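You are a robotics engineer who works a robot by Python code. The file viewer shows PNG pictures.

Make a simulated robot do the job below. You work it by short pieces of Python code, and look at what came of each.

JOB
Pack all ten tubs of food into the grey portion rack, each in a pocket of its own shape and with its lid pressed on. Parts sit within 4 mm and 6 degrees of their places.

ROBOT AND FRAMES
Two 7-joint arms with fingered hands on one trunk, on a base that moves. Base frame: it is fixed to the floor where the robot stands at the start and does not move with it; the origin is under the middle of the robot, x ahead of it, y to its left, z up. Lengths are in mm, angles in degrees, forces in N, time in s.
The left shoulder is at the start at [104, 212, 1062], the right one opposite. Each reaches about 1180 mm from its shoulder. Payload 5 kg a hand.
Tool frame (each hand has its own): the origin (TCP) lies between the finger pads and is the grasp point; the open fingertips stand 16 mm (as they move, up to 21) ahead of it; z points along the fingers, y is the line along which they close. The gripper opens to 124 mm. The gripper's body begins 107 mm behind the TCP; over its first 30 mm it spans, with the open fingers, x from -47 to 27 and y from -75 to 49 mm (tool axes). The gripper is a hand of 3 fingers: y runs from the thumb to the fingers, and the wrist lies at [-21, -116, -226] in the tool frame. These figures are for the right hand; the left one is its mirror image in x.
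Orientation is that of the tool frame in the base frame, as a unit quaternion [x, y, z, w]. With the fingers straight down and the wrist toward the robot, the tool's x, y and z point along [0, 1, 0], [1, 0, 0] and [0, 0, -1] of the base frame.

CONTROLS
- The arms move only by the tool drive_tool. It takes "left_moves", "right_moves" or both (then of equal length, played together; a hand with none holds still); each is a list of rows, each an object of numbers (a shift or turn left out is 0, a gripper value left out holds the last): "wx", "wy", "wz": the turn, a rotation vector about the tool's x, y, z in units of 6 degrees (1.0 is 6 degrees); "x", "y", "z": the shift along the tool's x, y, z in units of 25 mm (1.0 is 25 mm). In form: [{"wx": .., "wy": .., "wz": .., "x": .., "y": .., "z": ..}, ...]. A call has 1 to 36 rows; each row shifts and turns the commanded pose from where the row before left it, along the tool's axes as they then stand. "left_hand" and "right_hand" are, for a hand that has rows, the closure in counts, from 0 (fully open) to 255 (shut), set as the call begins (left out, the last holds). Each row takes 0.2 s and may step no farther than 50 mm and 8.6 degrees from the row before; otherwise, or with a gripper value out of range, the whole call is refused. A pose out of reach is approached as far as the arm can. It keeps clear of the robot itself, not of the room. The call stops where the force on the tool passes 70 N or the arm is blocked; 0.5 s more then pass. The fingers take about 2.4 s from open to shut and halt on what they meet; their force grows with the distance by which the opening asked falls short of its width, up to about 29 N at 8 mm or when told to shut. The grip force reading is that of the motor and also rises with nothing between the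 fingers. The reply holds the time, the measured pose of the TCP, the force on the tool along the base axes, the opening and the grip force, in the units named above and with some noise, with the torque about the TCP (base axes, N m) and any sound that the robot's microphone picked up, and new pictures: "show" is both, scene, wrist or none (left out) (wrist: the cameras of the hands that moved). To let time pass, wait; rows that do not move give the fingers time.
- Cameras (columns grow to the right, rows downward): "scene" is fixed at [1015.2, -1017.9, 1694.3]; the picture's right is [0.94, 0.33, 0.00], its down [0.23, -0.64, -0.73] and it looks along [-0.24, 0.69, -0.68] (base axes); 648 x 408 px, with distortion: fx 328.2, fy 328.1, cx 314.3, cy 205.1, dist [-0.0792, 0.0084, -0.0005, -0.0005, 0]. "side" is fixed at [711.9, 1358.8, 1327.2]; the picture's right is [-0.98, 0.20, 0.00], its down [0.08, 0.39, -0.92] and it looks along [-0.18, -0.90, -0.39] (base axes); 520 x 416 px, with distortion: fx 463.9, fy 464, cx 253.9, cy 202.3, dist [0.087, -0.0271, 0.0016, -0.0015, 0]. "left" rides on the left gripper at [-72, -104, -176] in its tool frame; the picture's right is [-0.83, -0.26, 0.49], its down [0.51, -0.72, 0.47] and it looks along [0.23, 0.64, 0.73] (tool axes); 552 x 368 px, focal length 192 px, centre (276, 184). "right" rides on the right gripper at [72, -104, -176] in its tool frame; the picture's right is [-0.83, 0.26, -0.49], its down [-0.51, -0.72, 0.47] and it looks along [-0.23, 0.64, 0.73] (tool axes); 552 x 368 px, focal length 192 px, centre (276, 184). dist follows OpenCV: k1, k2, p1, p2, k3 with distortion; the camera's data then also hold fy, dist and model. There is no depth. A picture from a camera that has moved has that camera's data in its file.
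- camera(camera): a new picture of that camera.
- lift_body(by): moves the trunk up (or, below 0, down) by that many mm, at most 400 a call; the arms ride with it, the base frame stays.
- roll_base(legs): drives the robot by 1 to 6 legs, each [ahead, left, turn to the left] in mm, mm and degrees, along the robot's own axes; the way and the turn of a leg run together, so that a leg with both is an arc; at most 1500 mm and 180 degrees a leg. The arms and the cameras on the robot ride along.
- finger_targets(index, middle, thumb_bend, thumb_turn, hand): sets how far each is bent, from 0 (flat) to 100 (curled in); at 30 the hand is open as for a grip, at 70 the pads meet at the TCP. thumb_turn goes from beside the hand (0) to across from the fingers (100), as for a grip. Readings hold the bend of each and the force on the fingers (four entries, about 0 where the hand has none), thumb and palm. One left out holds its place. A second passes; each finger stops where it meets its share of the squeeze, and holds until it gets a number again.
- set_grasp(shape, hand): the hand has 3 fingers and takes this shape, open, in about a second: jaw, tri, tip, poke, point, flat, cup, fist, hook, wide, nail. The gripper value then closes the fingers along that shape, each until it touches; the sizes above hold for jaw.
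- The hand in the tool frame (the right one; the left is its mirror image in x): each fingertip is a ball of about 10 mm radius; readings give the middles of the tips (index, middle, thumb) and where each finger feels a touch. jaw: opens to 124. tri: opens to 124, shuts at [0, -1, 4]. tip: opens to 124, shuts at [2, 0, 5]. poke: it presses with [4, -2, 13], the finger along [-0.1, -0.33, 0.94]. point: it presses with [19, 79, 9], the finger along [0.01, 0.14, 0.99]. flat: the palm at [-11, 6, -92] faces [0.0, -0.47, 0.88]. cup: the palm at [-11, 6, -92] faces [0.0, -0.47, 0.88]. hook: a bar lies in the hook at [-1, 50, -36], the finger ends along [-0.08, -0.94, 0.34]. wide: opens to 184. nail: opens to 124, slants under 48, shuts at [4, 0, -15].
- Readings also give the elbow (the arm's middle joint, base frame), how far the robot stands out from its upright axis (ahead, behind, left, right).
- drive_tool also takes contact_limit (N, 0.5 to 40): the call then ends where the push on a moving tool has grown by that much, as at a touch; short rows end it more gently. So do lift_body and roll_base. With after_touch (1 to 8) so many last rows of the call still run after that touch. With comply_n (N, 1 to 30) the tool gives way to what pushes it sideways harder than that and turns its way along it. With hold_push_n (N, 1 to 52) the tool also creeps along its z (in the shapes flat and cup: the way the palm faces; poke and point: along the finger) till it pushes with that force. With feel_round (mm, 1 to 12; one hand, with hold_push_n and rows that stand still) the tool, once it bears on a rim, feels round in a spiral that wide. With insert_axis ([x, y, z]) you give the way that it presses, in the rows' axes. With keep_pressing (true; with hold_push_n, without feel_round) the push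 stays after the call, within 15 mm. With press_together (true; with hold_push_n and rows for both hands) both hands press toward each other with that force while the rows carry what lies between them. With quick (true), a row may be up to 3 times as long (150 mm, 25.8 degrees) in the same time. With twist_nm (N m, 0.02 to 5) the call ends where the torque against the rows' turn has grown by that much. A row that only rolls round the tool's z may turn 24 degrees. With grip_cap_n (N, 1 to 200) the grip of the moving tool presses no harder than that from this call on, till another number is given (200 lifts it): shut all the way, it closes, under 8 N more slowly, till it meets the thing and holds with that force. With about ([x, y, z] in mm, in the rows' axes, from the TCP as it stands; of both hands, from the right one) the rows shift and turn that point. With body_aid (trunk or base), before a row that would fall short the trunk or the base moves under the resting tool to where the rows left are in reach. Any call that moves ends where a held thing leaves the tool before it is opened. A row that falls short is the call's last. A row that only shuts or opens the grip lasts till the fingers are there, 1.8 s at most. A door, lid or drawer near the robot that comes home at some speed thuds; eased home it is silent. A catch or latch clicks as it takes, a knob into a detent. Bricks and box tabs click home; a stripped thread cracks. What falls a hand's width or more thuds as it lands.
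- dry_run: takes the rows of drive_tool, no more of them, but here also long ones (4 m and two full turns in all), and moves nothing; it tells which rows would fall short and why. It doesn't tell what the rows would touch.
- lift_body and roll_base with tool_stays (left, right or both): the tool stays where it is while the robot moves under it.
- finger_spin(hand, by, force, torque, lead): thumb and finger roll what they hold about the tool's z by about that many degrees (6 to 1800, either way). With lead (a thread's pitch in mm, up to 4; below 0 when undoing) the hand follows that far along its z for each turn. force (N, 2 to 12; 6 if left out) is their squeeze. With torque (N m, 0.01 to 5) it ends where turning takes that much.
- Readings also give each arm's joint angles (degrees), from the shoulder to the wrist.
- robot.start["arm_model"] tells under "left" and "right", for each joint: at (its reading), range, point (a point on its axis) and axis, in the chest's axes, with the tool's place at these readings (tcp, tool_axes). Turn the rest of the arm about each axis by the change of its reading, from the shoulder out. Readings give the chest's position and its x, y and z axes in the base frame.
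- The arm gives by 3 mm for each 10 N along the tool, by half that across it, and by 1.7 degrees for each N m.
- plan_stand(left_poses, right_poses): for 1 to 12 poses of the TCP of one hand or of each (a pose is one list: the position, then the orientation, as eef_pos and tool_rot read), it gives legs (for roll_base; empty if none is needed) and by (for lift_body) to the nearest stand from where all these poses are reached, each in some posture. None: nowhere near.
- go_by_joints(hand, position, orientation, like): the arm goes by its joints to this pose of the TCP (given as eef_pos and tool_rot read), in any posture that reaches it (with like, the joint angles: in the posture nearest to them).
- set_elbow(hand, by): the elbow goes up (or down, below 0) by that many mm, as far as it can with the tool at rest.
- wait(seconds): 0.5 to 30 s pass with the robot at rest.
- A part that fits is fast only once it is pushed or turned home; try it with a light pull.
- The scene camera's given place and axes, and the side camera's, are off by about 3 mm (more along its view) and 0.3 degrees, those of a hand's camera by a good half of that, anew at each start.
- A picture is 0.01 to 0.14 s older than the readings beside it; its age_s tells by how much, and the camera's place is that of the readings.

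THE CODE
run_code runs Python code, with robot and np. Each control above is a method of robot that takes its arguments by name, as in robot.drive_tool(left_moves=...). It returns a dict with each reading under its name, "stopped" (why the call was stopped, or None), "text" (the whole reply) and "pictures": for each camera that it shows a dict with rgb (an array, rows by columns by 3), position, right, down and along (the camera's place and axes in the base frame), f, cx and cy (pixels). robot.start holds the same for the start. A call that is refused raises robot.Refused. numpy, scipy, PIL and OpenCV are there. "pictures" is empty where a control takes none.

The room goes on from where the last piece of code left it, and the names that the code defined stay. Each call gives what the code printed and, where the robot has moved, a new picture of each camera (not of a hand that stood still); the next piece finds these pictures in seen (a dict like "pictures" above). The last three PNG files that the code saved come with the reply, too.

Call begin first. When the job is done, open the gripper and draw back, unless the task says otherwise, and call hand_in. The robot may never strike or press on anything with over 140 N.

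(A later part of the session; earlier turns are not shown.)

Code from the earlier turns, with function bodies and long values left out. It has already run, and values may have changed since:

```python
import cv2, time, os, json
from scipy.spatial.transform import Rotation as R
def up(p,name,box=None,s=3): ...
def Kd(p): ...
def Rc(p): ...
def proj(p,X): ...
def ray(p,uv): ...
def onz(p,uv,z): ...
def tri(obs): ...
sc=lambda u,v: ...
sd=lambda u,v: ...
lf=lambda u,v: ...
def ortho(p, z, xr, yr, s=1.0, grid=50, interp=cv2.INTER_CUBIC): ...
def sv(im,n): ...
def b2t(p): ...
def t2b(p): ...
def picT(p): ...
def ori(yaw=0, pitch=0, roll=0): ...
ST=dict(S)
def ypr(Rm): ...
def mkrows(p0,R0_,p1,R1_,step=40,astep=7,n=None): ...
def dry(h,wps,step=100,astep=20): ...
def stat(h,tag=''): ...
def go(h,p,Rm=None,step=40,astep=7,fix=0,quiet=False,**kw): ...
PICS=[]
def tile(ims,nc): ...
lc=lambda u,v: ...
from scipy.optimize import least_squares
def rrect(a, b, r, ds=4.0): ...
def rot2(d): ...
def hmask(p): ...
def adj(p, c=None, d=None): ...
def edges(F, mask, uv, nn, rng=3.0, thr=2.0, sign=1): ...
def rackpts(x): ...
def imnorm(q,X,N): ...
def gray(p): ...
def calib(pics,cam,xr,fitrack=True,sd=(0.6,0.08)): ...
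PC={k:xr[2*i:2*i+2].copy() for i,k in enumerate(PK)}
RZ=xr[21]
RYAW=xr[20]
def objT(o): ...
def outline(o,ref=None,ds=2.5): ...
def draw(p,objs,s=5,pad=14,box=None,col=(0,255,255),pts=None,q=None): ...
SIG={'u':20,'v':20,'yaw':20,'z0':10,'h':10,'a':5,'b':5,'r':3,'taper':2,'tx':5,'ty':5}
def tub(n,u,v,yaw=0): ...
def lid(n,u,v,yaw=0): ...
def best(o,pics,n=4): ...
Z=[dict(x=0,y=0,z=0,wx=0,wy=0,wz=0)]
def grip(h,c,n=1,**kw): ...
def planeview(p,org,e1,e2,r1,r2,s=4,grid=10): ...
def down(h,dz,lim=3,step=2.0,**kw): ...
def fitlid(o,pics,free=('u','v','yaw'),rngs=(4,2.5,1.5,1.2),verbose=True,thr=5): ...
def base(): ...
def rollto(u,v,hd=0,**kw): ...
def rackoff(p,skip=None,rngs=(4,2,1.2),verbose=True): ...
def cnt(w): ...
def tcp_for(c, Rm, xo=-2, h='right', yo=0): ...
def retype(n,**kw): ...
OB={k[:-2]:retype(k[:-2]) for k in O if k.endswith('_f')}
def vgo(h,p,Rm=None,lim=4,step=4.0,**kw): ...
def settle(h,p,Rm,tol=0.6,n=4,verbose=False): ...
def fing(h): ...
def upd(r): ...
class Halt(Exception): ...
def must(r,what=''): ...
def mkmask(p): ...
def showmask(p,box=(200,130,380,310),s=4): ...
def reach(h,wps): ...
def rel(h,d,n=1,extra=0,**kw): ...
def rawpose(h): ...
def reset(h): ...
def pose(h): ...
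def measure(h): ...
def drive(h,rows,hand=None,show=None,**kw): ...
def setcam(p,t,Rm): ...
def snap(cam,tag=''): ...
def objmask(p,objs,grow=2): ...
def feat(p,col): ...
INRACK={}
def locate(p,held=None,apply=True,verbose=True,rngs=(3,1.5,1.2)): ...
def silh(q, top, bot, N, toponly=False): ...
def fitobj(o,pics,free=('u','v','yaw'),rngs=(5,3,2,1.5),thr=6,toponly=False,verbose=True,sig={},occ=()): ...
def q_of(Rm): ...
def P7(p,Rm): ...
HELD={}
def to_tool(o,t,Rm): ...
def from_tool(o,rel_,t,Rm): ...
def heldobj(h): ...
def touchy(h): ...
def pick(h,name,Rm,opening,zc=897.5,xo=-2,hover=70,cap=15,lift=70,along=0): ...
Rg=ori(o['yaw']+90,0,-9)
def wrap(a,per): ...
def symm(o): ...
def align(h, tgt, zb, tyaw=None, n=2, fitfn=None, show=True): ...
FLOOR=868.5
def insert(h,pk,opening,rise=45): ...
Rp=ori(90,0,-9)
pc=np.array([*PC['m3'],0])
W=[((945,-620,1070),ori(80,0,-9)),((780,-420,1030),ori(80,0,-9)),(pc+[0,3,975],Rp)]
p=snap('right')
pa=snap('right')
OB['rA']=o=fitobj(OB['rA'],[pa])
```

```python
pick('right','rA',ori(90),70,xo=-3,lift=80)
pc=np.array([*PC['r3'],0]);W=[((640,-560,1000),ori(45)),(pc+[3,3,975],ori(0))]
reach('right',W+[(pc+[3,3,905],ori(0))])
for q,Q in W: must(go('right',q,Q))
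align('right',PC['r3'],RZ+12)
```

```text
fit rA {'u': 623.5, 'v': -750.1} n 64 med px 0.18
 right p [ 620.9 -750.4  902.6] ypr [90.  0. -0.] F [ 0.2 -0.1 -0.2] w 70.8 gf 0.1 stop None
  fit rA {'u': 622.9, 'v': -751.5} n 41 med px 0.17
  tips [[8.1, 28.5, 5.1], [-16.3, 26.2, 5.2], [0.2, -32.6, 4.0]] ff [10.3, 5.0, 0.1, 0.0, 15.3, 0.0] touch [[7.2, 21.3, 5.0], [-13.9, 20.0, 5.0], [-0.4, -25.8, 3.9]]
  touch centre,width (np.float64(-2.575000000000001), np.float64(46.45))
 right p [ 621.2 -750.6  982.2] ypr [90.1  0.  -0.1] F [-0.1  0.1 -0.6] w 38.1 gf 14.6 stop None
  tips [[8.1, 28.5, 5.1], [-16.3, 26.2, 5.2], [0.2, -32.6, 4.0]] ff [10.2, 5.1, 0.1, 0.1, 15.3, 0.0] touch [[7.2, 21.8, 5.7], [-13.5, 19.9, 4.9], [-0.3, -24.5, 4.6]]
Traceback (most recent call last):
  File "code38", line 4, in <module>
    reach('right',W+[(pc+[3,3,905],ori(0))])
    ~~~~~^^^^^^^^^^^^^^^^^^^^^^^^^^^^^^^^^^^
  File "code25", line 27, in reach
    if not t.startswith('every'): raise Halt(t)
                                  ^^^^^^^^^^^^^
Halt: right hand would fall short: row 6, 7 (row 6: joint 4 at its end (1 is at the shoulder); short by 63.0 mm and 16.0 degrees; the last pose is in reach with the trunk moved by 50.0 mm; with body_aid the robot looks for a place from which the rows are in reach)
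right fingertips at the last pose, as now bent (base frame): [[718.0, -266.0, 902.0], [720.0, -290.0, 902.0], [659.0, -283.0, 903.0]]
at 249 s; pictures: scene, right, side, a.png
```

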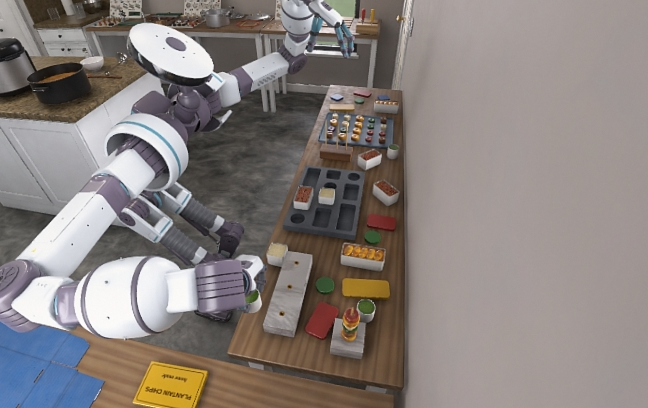

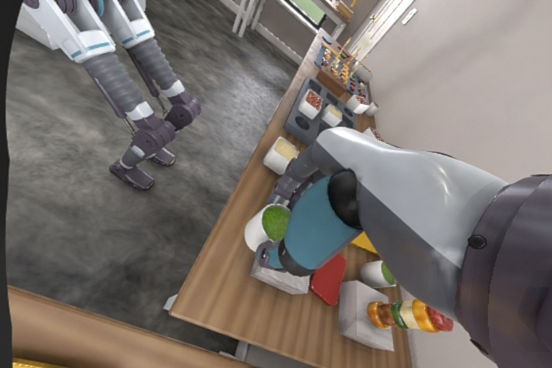

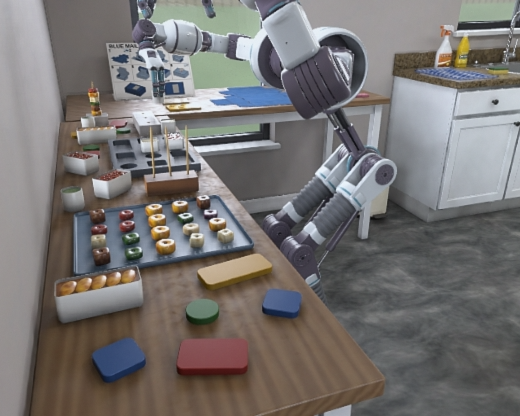

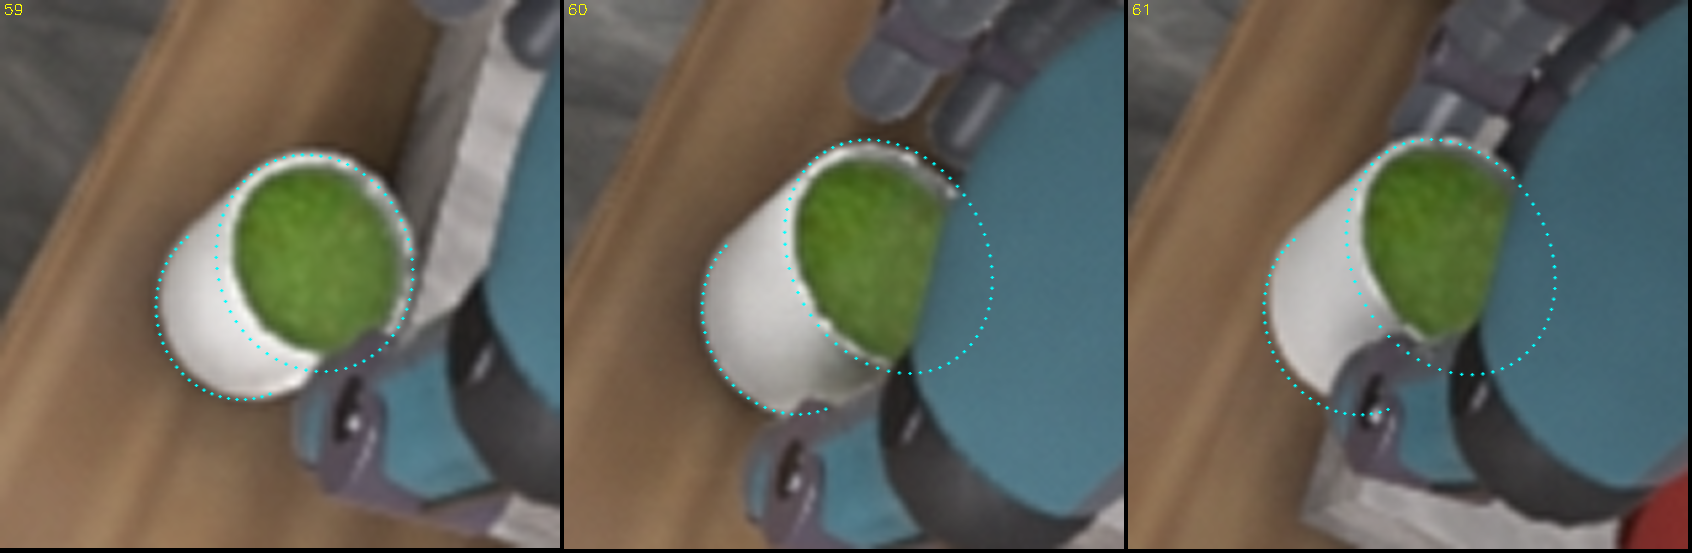

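```python
def rollto(u,v,hd=0,**kw):
    b=base();legs=[]
    if abs(hd-b[2])>1.5: legs.append([0,0,float(hd-b[2])]);b[2]=hd
    d=rot2(-b[2])@(np.array([u,v])-b[:2]);legs.append([float(d[0]),float(d[1]),0])
    r=upd(robot.roll_base(legs=legs,**kw));reset('left');reset('right');print('base',base(),'stop',r['stopped']);return must(r)
must(go('right',(660,-700,1020),ori(70)))
rollto(40,-130);stat('right');stat('left')
W=[((630,-480,1000),ori(30)),(pc+[3,3,975],ori(0))]
reach('right',W+[(pc+[3,3,905],ori(0))])
for q,Q in W: must(go('right',q,Q))
print(ST['right_joint angles'])
align('right',PC['r3'],RZ+12)
```

```text
right p [ 659.2 -702.1 1020.2] ypr [70.1 -0.1  0.1] F [-0.8 -0.8  0. ] w 38.1 gf 14.6 stop None
base [  41.25 -127.68    0.2 ] stop None
 right p [ 595.2 -584.1 1018.1] ypr [70.3 -0.1  0.2] F [ 0.2  0.2 -1.5] w 37.4 gf 15.0 stop None
 left p [ 602.   198.7 1304.2] ypr [-12.3   0.2  -0. ] F [ 0.2 -0.3 -0.5] w 124.2 gf 0.1 stop None
 right p [ 629.6 -478.6 1000. ] ypr [30.  -0.   0.2] F [ 0.1  0.3 -1.2] w 37.5 gf 15.9 stop None
 right p [ 648.3 -367.9  975.1] ypr [-0.1 -0.2 -0.1] F [-1.   0.8 -0.7] w 37.4 gf 15.2 stop None
[-31.1, 111.0, 70.0, 136.5, 63.8, -72.6, 72.4]
  locate d [ 0.61 -0.98 -1.08 -0.04  0.03  0.03] n 485 81 med 0.09
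  fit rA {'u': 648.1, 'v': -373.5} n 31 med px 0.24
  in hand [-2.2  0.1  5.1] touch [-2.2 45.4] err [ 2.9 -1.3  0.2]
  locate d [ 0.21 -0.48 -0.42  0.06 -0.03  0.02] n 482 83 med 0.08
  fit rA {'u': 645.5, 'v': -372.9} n 31 med px 0.25
  in hand [-2.2  0.1  5.1] touch [-1.8 45.1] err [ 0.4 -0.8  0.2]
at 258 s; pictures: scene, right, left, side, a.png
```

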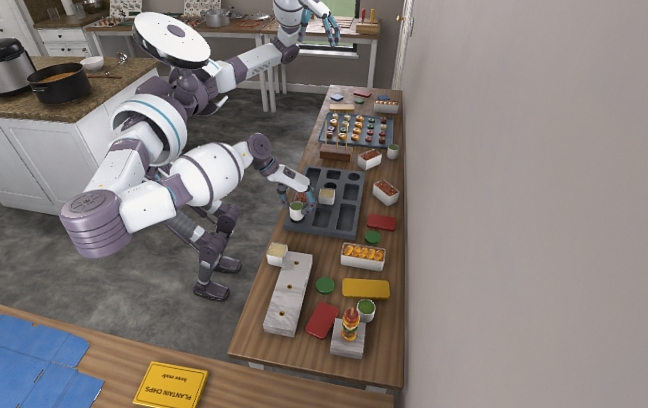

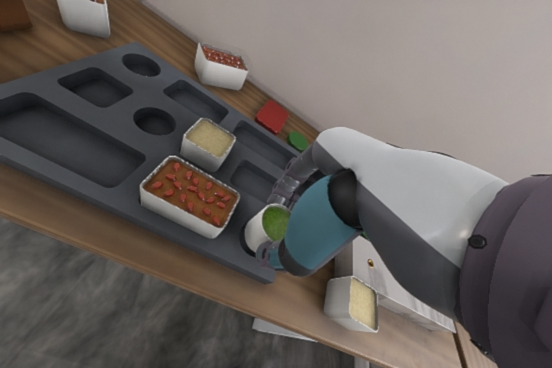

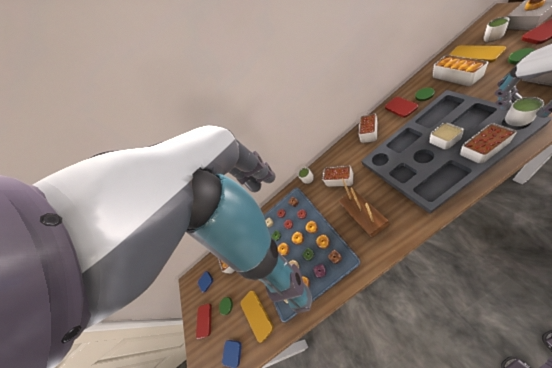

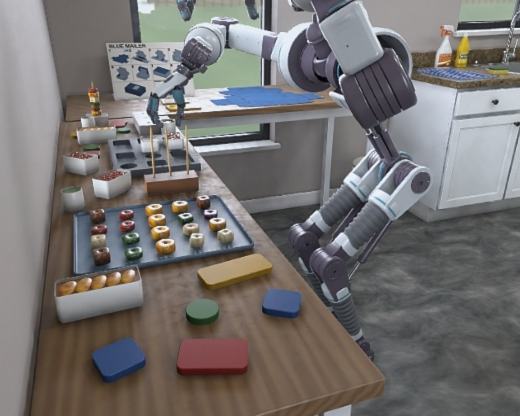

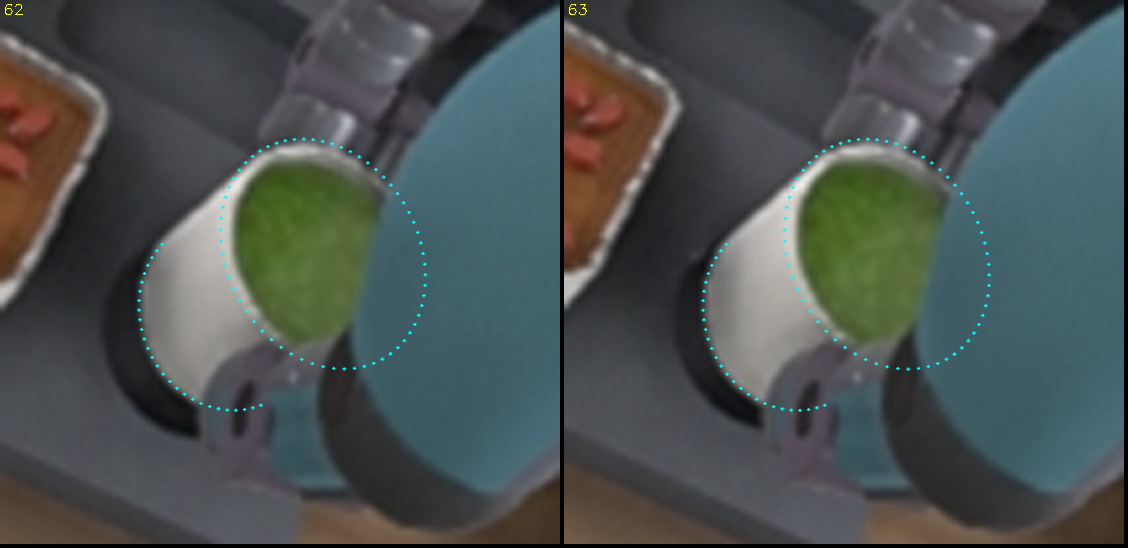

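```python
insert('right','r3',64,rise=70)
must(go('right',(820,-520,1020),ori(60)));p=snap('right');locate(p)
OB['lA']=o=fitobj(OB['lA'],[p])
pick('right','lA',ori(o['yaw']),78,lift=90)
pc=np.array([*PC['l2'],0]);W=[((760,-330,1010),ori(45)),(pc+[3,2,975],ori(0))]
reach('right',W+[(pc+[3,2,905],ori(0))])
os.replace('a.png','b.png')
for q,Q in W: must(go('right',q,Q))
print(ST['right_joint angles'])
align('right',PC['l2'],RZ+12)
```

```text
right p [ 644.2 -368.7  912.7] ypr [ 0.1 -0.2 -0.1] F [ 1.  -0.5  0.6] w 37.5 gf 15.4 stop stopped in row 22 (right hand): the force on the tool changed by as much as was asked; the commanded pose now lies on the row's line, as far along as the tool got
  bottom z 870.6
  F [ 2.3  0.2 -0.5] bottom z 869.7
  tips [[7.2, 42.0, 5.6], [-16.0, 41.5, 4.8], [-0.3, -43.7, 3.7]] ff [0.0, 0.0, 0.1, 0.1, 0.0, 0.1] touch None
 right p [ 643.4 -370.5 1006.3] ypr [ 0.1 -0.3 -0.1] F [-0.3 -0.5 -0.8] w 62.4 gf 0.0 stop None
 right p [ 819.9 -519.3 1017.8] ypr [59.9 -0.2  0.1] F [-0.2 -0.8 -0.5] w 63.6 gf 0.1 stop None
  locate d [ 0.71 -0.55 -0.55  0.07  0.   -0.13] n 541 182 med 0.11
  fit lA {'u': 884.9, 'v': -496.8, 'yaw': 88.6} n 84 med px 0.16
  fit lA {'u': 882.4, 'v': -495.6, 'yaw': 88.8} n 108 med px 0.12
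 right p [ 881.5 -494.5  901.6] ypr [88.6  0.   0. ] F [ 0.2  0.8 -0.1] w 78.8 gf 0.0 stop None
  fit lA {'u': 882.5, 'v': -494.2, 'yaw': 88.6} n 78 med px 0.21
  tips [[7.7, 30.5, 5.6], [-16.5, 32.5, 5.3], [-0.7, -36.6, 4.0]] ff [9.8, 5.5, 0.1, 0.1, 14.9, 0.1] touch [[9.8, 24.8, 4.7], [-15.9, 24.1, 5.4], [-0.3, -30.2, 4.0]]
  touch centre,width (np.float64(-2.8749999999999982), np.float64(54.650000000000006))
 right p [ 882.8 -493.6  992.5] ypr [88.6  0.  -0. ] F [ 0.2 -1.  -2.1] w 45.7 gf 15.0 stop None
  tips [[7.7, 30.5, 5.6], [-16.5, 32.5, 5.3], [-0.7, -36.6, 4.0]] ff [9.4, 5.5, 0.1, 0.1, 15.0, 0.0] touch [[9.3, 24.2, 5.6], [-16.2, 23.8, 4.6], [0.5, -29.6, 3.2]]
 right p [ 761.4 -330.5 1009.3] ypr [44.9  0.3  0.1] F [ 0.  -0.4 -2.5] w 45.6 gf 14.5 stop None
 right p [ 645.3 -137.9  973.4] ypr [-0.1 -0.1 -0.1] F [ 0.2 -0.7 -2.8] w 45.6 gf 14.4 stop None
[-27.0, 146.0, 68.1, 132.0, 67.2, -75.5, 102.2]
  locate d [ 0.51  0.26 -1.04  0.05  0.14  0.1 ] n 132 71 med 0.09
  fit lA {'u': 647.0, 'v': -139.2, 'yaw': -1.1} n 75 med px 0.16
  in hand [-0.4 -2.1  4.1] touch [-2.9 54. ] err [ 1.1  0.5 -0.9]
  locate d [ 0.36  0.51  0.24  0.05 -0.03 -0.04] n 126 72 med 0.07
  fit lA {'u': 646.4, 'v': -139.5, 'yaw': -0.2} n 75 med px 0.16
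  in hand [-0.4 -2.2  4.1] touch [-3.  53.4] err [ 0.5  0.2 -0.1]
at 290 s; pictures: scene, right, side, b.png, a.png
```

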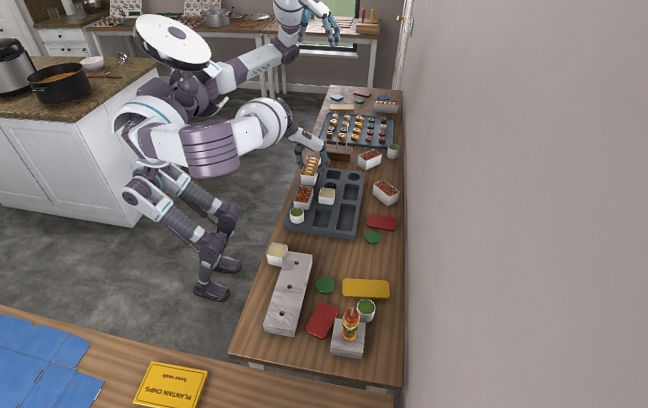

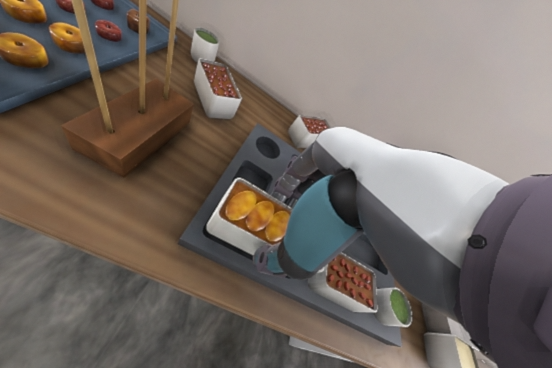

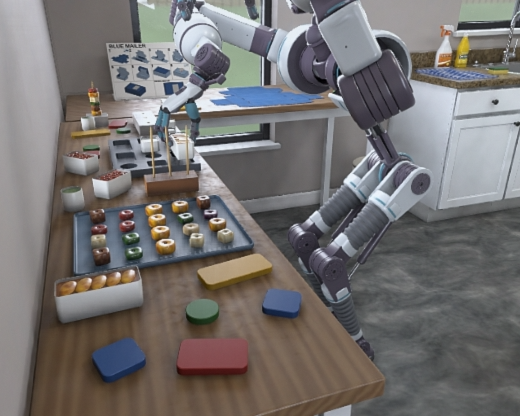

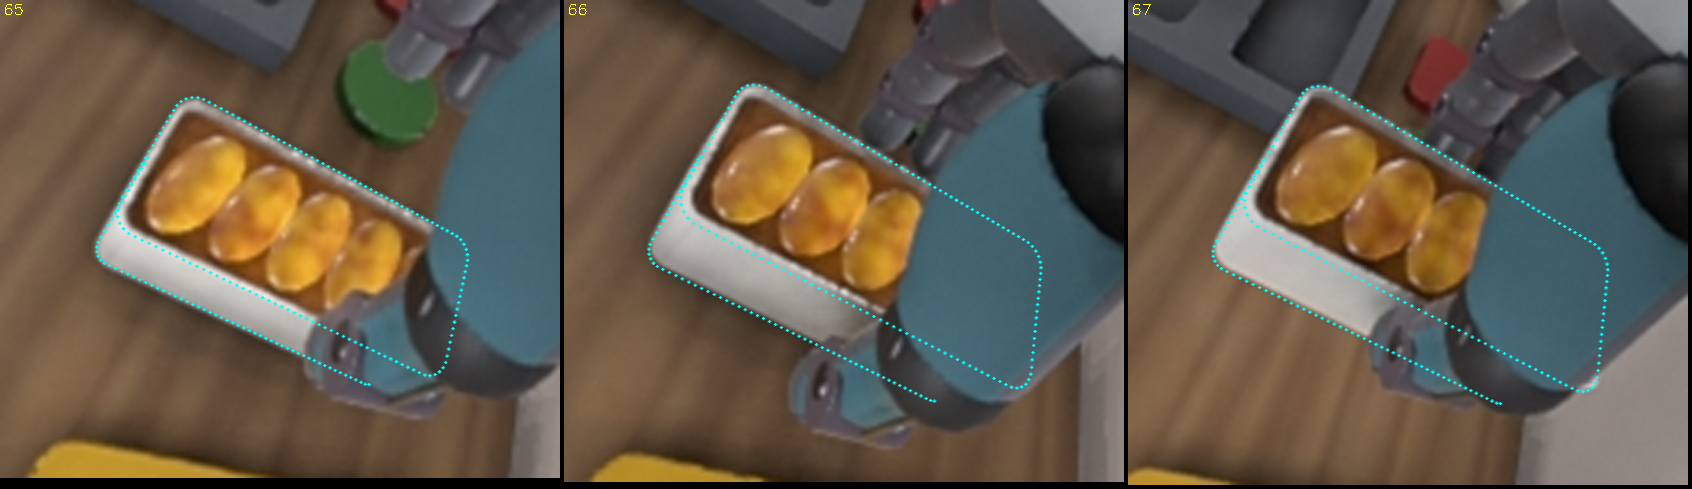

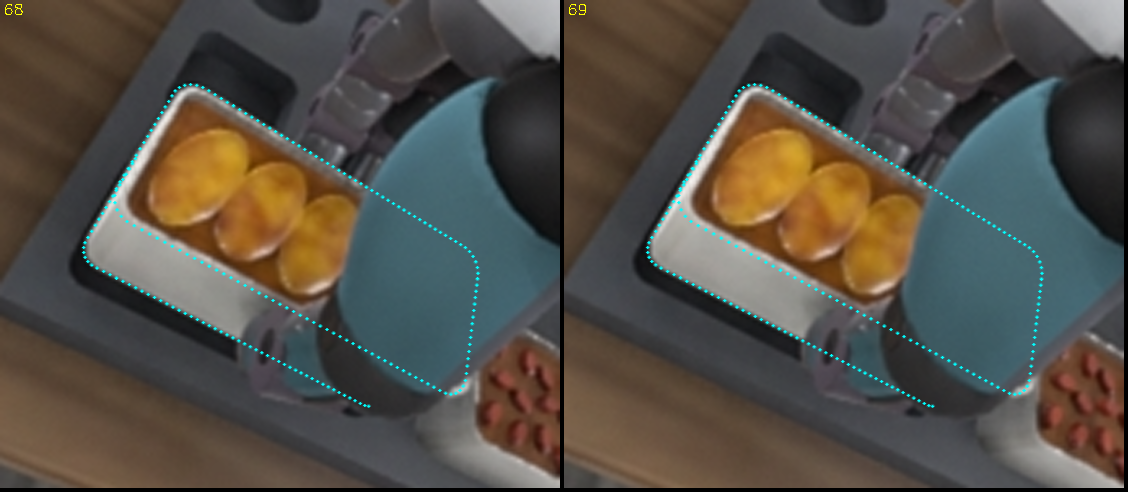

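```python
insert('right','l2',66,rise=70)
must(go('right',(690,-330,1020),ori(30)));p=snap('right');locate(p);sv(draw(p,list(INRACK.values()),-900,20),'b.png')
must(go('right',(660,-520,1010),ori(75)));p=snap('right')
OB['sB']=o=fitobj(OB['sB'],[p])
pick('right','sB',ori(o['yaw']+90),76,xo=-1,lift=90)
```

```text
right p [ 648.3 -139.1  909.9] ypr [ 1.  0. -0.] F [ 0.   0.  -0.4] w 45.9 gf 15.5 stop stopped in row 22 (right hand): the force on the tool changed by as much as was asked; the commanded pose now lies on the row's line, as far along as the tool got
  bottom z 868.8
  F [-0.2 -0.3 -1.5] bottom z 868.8
  tips [[8.1, 41.9, 5.1], [-16.6, 42.7, 5.4], [-0.1, -44.1, 4.1]] ff [0.1, 0.0, 0.0, 0.0, 0.0, 0.0] touch None
 right p [ 648.5 -138.  1002.8] ypr [ 1. -0. -0.] F [-0.9  0.7  0.7] w 66.1 gf 0.1 stop None
 right p [ 686.3 -330.2 1020.4] ypr [30.2 -0.3 -0. ] F [-0.3 -0.3 -1. ] w 66.1 gf 0.1 stop None
  locate d [ 0.    0.29 -0.14  0.02  0.03  0.05] n 351 98 med 0.09
 right p [ 663.6 -520.3 1013. ] ypr [74.7 -0.2  0. ] F [ 0.2  1.  -0.4] w 66.1 gf 0.1 stop None
  fit sB {'u': 623.7, 'v': -540.0, 'yaw': -4.1} n 96 med px 0.35
  fit sB {'u': 624.0, 'v': -538.1, 'yaw': -4.2} n 76 med px 0.15
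 right p [ 622.3 -537.9  901.1] ypr [85.9  0.   0. ] F [-0.3 -1.1  0. ] w 76.2 gf 0.0 stop None
  fit sB {'u': 624.4, 'v': -536.5, 'yaw': -3.7} n 47 med px 0.15
  tips [[8.2, 30.6, 4.7], [-15.9, 30.8, 4.9], [-0.2, -37.2, 4.5]] ff [8.9, 6.2, 0.1, 0.0, 14.6, 0.0] touch [[8.4, 23.6, 5.3], [-16.5, 23.9, 5.6], [-0.7, -30.1, 4.2]]
  touch centre,width (np.float64(-3.1750000000000007), np.float64(53.85))
 right p [ 623.4 -537.   991.4] ypr [85.9  0.   0. ] F [ 0.2 -0.  -0.5] w 46.0 gf 14.7 stop None
  tips [[8.2, 30.6, 4.7], [-15.9, 30.8, 4.9], [-0.2, -37.2, 4.5]] ff [8.9, 5.7, 0.0, 0.0, 14.7, 0.0] touch [[8.2, 23.5, 4.9], [-15.9, 23.1, 4.8], [0.2, -29.6, 3.7]]
at 316 s; pictures: scene, right, side, b.png, a.png
```

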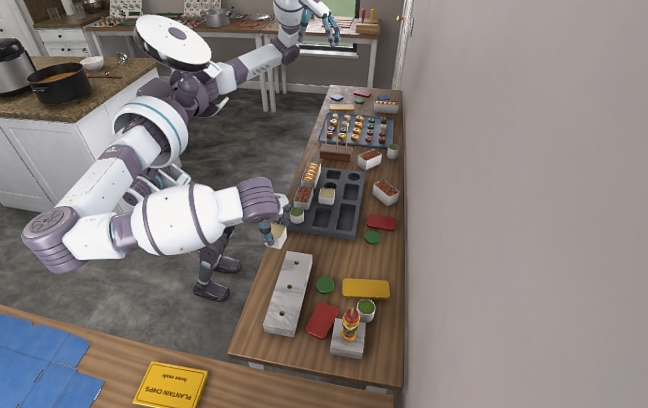

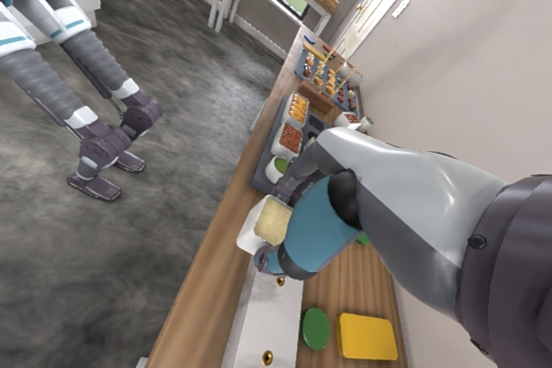

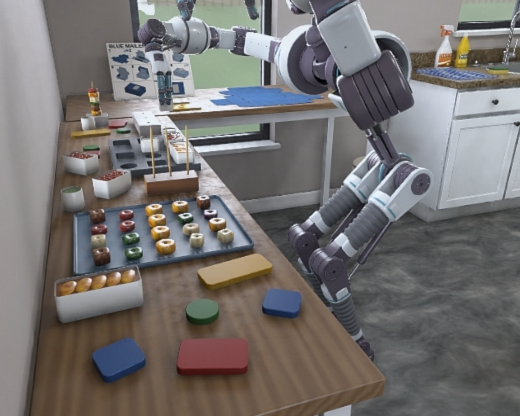

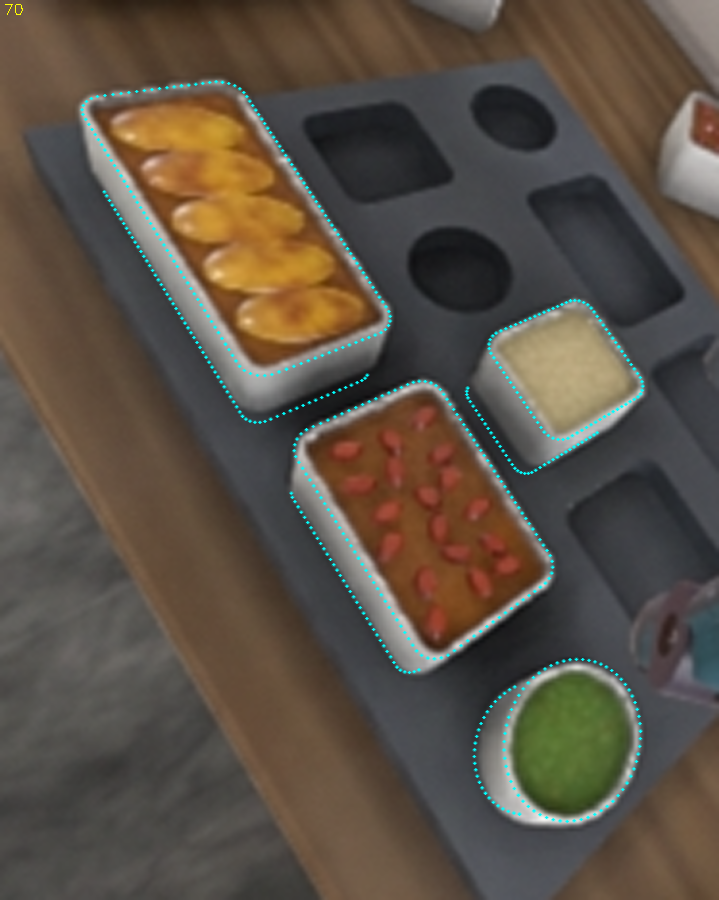

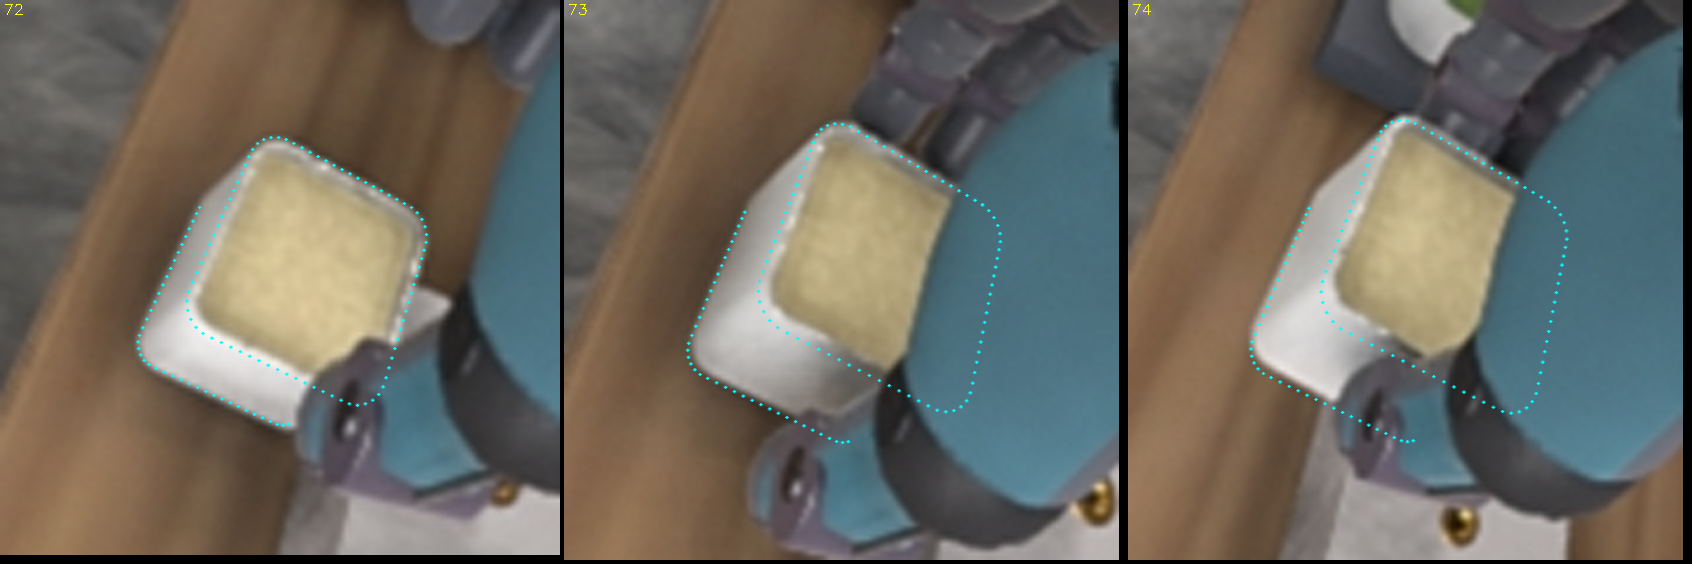

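```python
def carry(h,pk,W,Rm,z=985):
    pc=np.array([*PC[pk],0]);W=W+[(pc+[3,2 if h=='right' else -2,z],Rm)]
    reach(h,W+[(pc+[3,2,905],Rm)])
    for q,Q in W: must(go(h,q,Q,quiet=True))
    stat(h);print(ST[h+'_joint angles'],b2t(ST[h+'_elbow']))
try: carry('right','s1',[((700,-350,1005),ori(40))],ori(0))
except Halt as e:
    print(e);rollto(40,-50);carry('right','s1',[((700,-300,1005),ori(40))],ori(0))
align('right',PC['s1'],RZ+12)
insert('right','s1',62,rise=70)
```

```text
right hand would fall short: row 6, 7 (row 6: joint 2 at its end (1 is at the shoulder); short by 12.0 mm and 2.0 degrees; another posture of the arm reaches the last pose; with body_aid the robot looks for a place from which the rows are in reach)
right fingertips at the last pose, as now bent (base frame): [[767.0, 11.0, 897.0], [771.0, -13.0, 897.0], [700.0, -6.0, 898.0]]
base [ 39.56 -45.69   0.3 ] stop None
 right p [730.5 -99.7 985.3] ypr [ 0.3 -0.1 -0. ] F [-0.5  0.6 -1. ] w 46.5 gf 14.8 stop None
[-28.4, 140.8, 67.9, 122.3, 68.3, -70.7, 87.9] [ 484.6  -534.11 1309.1 ]
  locate d [ 0.89  1.43 -0.94  0.12  0.01 -0.01] n 115 29 med 0.11
  fit sB {'u': 732.8, 'v': -98.7, 'yaw': -91.3} n 43 med px 0.13
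  in hand [-1.4 -1.5  3.6] touch [-3.4 54.8] err [ 4.3  2.9 -1.2]
  locate d [ 0.47 -0.09 -0.61  0.03  0.   -0.18] n 118 37 med 0.08
  fit sB {'u': 728.8, 'v': -102.2, 'yaw': -90.5} n 43 med px 0.12
  in hand [-1.3 -1.6  3.6] touch [-2.9 53.8] err [ 0.3 -0.6 -0.3]
 right p [ 729.2 -102.5  909.3] ypr [1.1 0.  0.1] F [-0.1  0.3  0.2] w 47.4 gf 15.1 stop stopped in row 23 (right hand): the force on the tool changed by as much as was asked; the commanded pose now lies on the row's line, as far along as the tool got
  bottom z 868.7
  F [ 0.1 -0.   0.6] bottom z 868.8
  tips [[9.5, 39.9, 4.9], [-16.0, 41.0, 4.8], [0.4, -42.9, 3.6]] ff [0.1, 0.1, 0.0, 0.0, 0.6, 0.0] touch [None, None, [-0.3, -57.9, -7.6]]
 right p [ 729.7 -103.  1003.2] ypr [ 1.2  0.  -0. ] F [0.7 0.6 0.6] w 61.8 gf 0.0 stop None
at 336 s; pictures: scene, right, left, side, a.png
```

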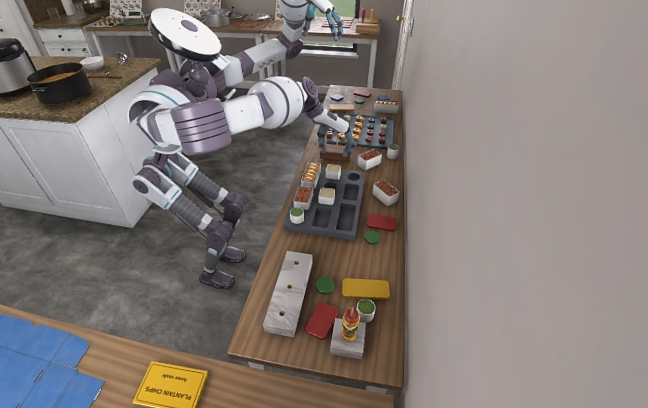

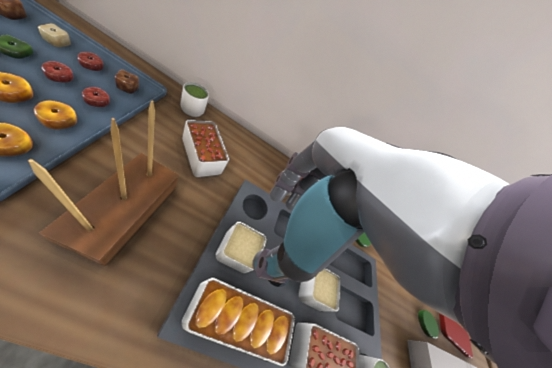

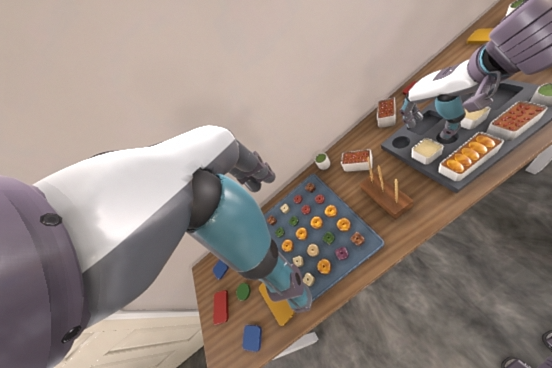

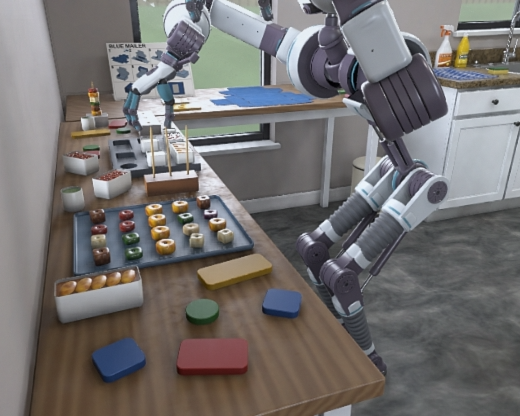

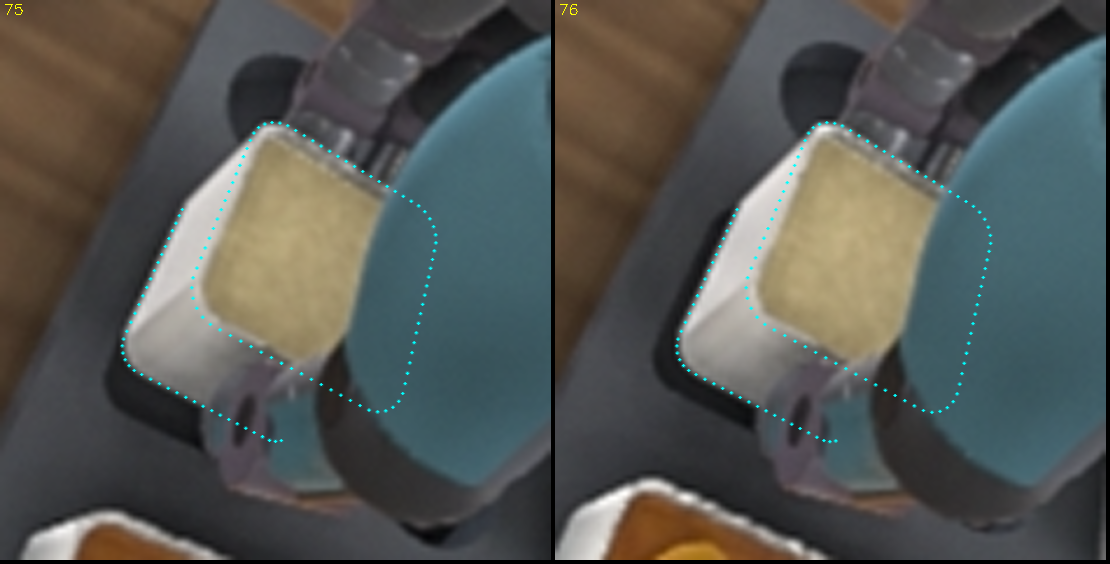

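```python
must(go('right',(860,-220,1030),ori(30)));p=snap('right');locate(p)
OB['mA']=o=fitobj(OB['mA'],[p])
pick('right','mA',ori(o['yaw']),72,along=-11,lift=90);os.replace('a.png','b.png')
carry('right','m2',[((850,-260,1005),ori(25))],ori(0))
align('right',PC['m2'],RZ+12)
```

```text
right p [ 861.8 -219.6 1028.4] ypr [30.1  0.2 -0. ] F [ 0.5 -0.2  0.5] w 61.8 gf 0.1 stop None
  locate d [ 0.16  0.67 -0.53 -0.01 -0.    0.1 ] n 283 101 med 0.09
  fit mA {'u': 942.1, 'v': -172.7, 'yaw': 43.9} n 108 med px 0.14
  fit mA {'u': 940.1, 'v': -174.0, 'yaw': 44.2} n 83 med px 0.17
 right p [ 933.4 -162.5  901.8] ypr [43.9 -0.1 -0. ] F [ 0.1 -0.3 -0.2] w 69.7 gf 0.1 stop None
  fit mA {'u': 940.3, 'v': -173.3, 'yaw': 44.7} n 50 med px 0.14
  tips [[8.8, 29.8, 4.5], [-16.6, 30.4, 5.4], [-0.4, -39.3, 4.0]] ff [8.8, 5.6, 0.1, 0.0, 14.2, 0.0] touch [[8.7, 23.3, 5.1], [-15.8, 23.1, 4.5], [0.4, -31.0, 4.0]]
  touch centre,width (np.float64(-3.8999999999999986), np.float64(54.2))
 right p [ 933.5 -161.8  993. ] ypr [43.9  0.   0. ] F [ 0.7  0.1 -1.4] w 46.1 gf 14.9 stop None
  tips [[8.8, 29.8, 4.5], [-16.6, 30.4, 5.4], [-0.4, -39.3, 4.0]] ff [8.7, 5.6, 0.0, 0.0, 14.2, 0.1] touch [[9.0, 23.1, 4.2], [-15.6, 23.2, 5.6], [-1.0, -31.3, 3.8]]
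 right p [ 728.9 -351.9  991.1] ypr [0.1 0.2 0. ] F [-0.   1.2 -2. ] w 45.3 gf 15.4 stop None
[-24.0, 110.8, 63.5, 123.1, 70.6, -65.7, 58.7] [ 306.61 -693.53 1230.5 ]
  locate d [ 1.12  0.74 -0.95 -0.01  0.04 -0.  ] n 256 96 med 0.11
  fit mA {'u': 729.9, 'v': -348.3, 'yaw': -0.6} n 49 med px 0.15
  in hand [-11.7  -3.3   4.3] touch [-3.7 53.6] err [ 2.   1.9 -0.5]
  locate d [ 1.11  0.45  0.03  0.07 -0.01 -0.4 ] n 255 95 med 0.09
  fit mA {'u': 728.7, 'v': -349.3, 'yaw': -0.5} n 48 med px 0.13
  in hand [-11.6  -3.3   4.3] touch [-3.8 54.2] err [ 0.9  0.9 -0.4]
at 354 s; pictures: scene, right, side, b.png, a.png
```

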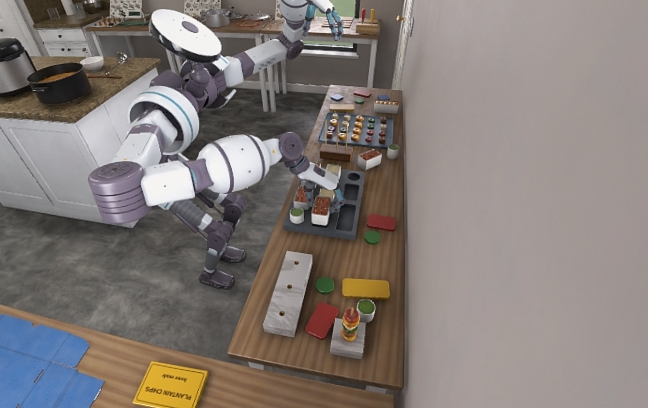

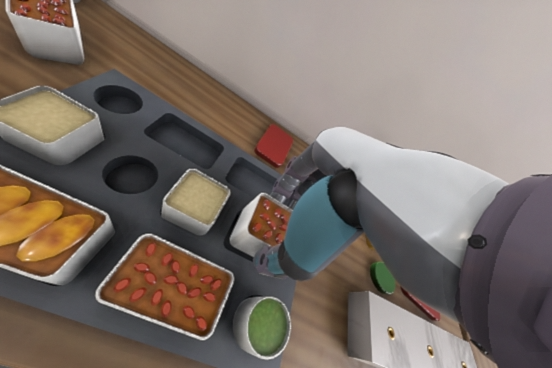

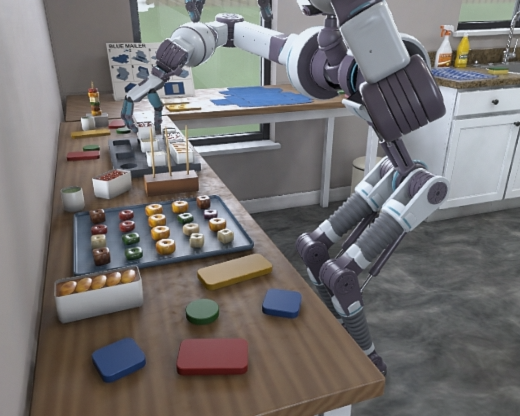

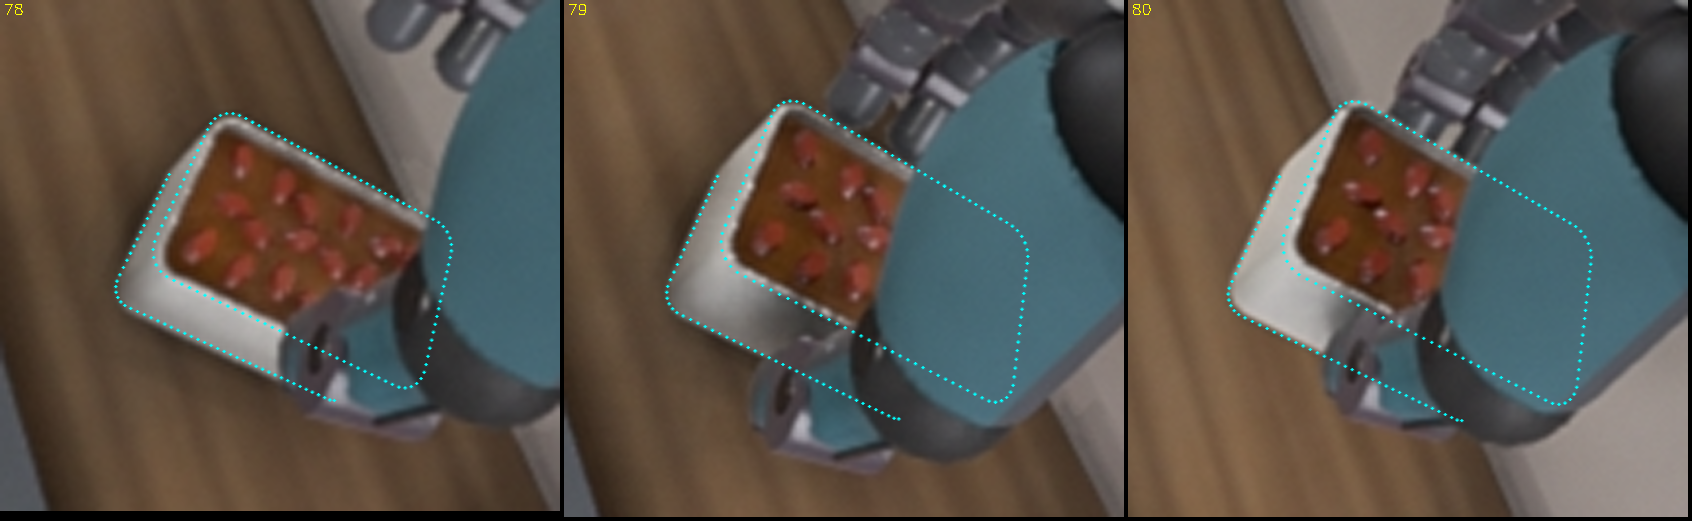

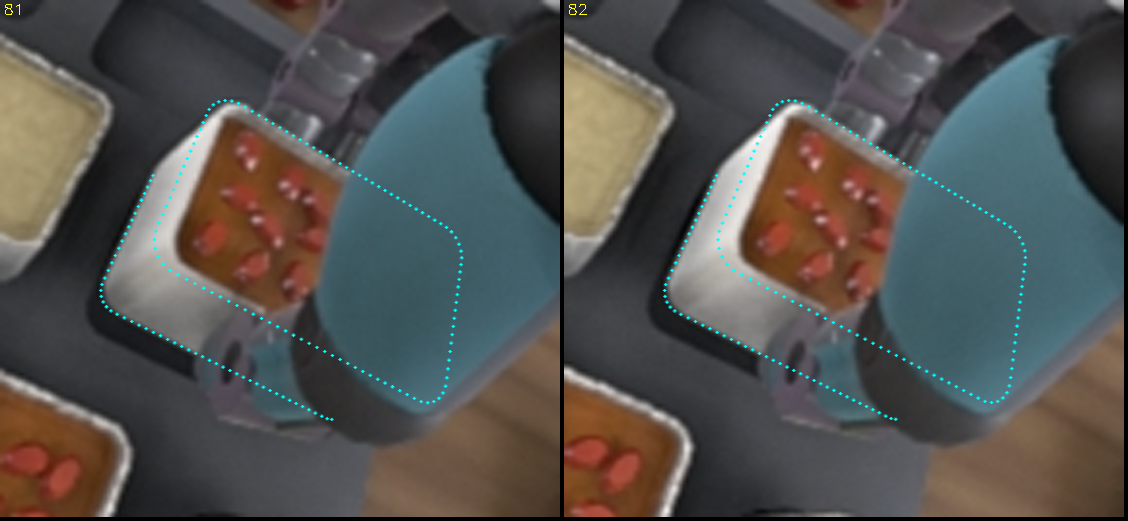

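```python
SIG['wall']=2
def fitobj(o,pics,free=('u','v','yaw'),rngs=(5,3,2,1.5),thr=6,toponly=False,verbose=True,sig={},occ=(),inner=None):
    o=dict(o);o.setdefault('wall',2.8);inner=(o['col']=='w') if inner is None else inner
    free=[f for f in free if not(o.get('round') and f in('yaw','b','r'))];x0=np.array([o.get(f,0) for f in free],float);sg=np.array([sig.get(f,SIG[f]) for f in free])
    qs=[adj(p) for p in pics];ms=[hmask(p)|objmask(p,occ,1) if len(occ) else hmask(p) for p in pics]
    for rng in rngs:
        ref=dict(o);top,bot,N=outline(o);obs=[]
        for p,q,m in zip(pics,qs,ms):
            if (top.mean(0)-q['position'])@q['along']<60: obs.append(None);continue
            idx,w,nn=silh(q,top,bot,N);uv=proj(q,top[idx]*w[:,None]+bot[idx]*(1-w[:,None]))
            e,ok,b=edges(feat(p,o['col']),m,uv,nn,rng,thr,-1)
            if toponly: ok&=w>0.8
            ob=[idx[ok],w[ok,None],e[ok],nn[ok],np.zeros((ok.sum(),1))]
            if inner and rng<=3:
                vv=q['position']-top;fr=np.sum(N*vv,1)/np.linalg.norm(vv,axis=1)>0.12
                uv,nn=imnorm(q,top-N*o['wall'],N);e,ok,b=edges(feat(p,'w'),m,uv,nn,min(rng,2),thr,1);ok&=fr;k=ok.sum()
                ob=[np.r_[ob[0],np.where(ok)[0]],np.r_[ob[1],np.ones((k,1))],np.r_[ob[2],e[ok]],np.r_[ob[3],nn[ok]],np.r_[ob[4],np.ones((k,1))]]
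            obs.append(ob)
        def res(x,raw=False):
            oo=dict(o);oo.update(zip(free,x));top,bot,N=outline(oo,ref);out=[]
            for ob,q in zip(obs,qs):
                if ob is None or len(ob[0])==0: out.append(np.zeros(0));continue
                i,w,e,nn,inn=ob;out.append(np.sum((proj(q,top[i]*w+bot[i]*(1-w)-N[i]*inn*oo['wall'])-e)*nn,1))
            if raw: return out
            r=np.concatenate(out)/max(0.4,rng/4)
            return np.r_[np.sign(r)*np.sqrt(np.log1p(r*r))*0.6,(x-x0)/sg]
        s=least_squares(res,[o.get(f,0) for f in free],max_nfev=15);o.update(zip(free,map(float,s.x)))
    if o.get('round'): o['b']=o['a'];o['r']=o['a']/2
    al=np.concatenate(res(s.x,True));o['n']=len(al);o['med']=float(np.median(np.abs(al))) if len(al) else 9
    if verbose: print('  fit',o.get('name',''),{f:round(o[f],1) for f in free},'n',len(al),'med px %.2f'%o['med'])
    return o
oo=dict(HELD['right']['o'])
f=fitobj(oo,PICS[77:80],free=('u','v','yaw','wall','h','taper','a','b'),rngs=(3,2,1.5))
f=fitobj(oo,PICS[77:80],free=('u','v','yaw','wall'),rngs=(3,2,1.5));wl=f['wall']
def centred(o):
    return o
for i in (79,80,81,82):
    oh=from_tool(dict(oo,wall=wl),HELD['right']['rel'],*PICS[i]['tool'])
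    fitobj(oh,[PICS[i]],free=('u','v','yaw','z0','tx','ty'),rngs=(3,2,1.5),sig=dict(z0=0.7))
```

```text
fit mA {'u': 942.1, 'v': -173.7, 'yaw': 45.6, 'wall': 2.7, 'h': 47.3, 'taper': 1.1, 'a': 55.4, 'b': 95.0} n 358 med px 0.31
  fit mA {'u': 940.8, 'v': -173.3, 'yaw': 45.4, 'wall': 3.1} n 357 med px 0.38
  fit mA {'u': 940.3, 'v': -173.2, 'yaw': 44.6, 'z0': 860.4, 'tx': 0.2, 'ty': -0.1} n 81 med px 0.09
  fit mA {'u': 939.8, 'v': -173.0, 'yaw': 43.9, 'z0': 951.7, 'tx': 0.7, 'ty': 0.1} n 78 med px 0.10
  fit mA {'u': 729.8, 'v': -347.8, 'yaw': -0.1, 'z0': 895.7, 'tx': 2.5, 'ty': 0.0} n 81 med px 0.12
  fit mA {'u': 728.7, 'v': -348.9, 'yaw': -0.1, 'z0': 897.2, 'tx': 2.7, 'ty': -0.0} n 81 med px 0.12
at 354 s; pictures: none, as the robot has not moved
```

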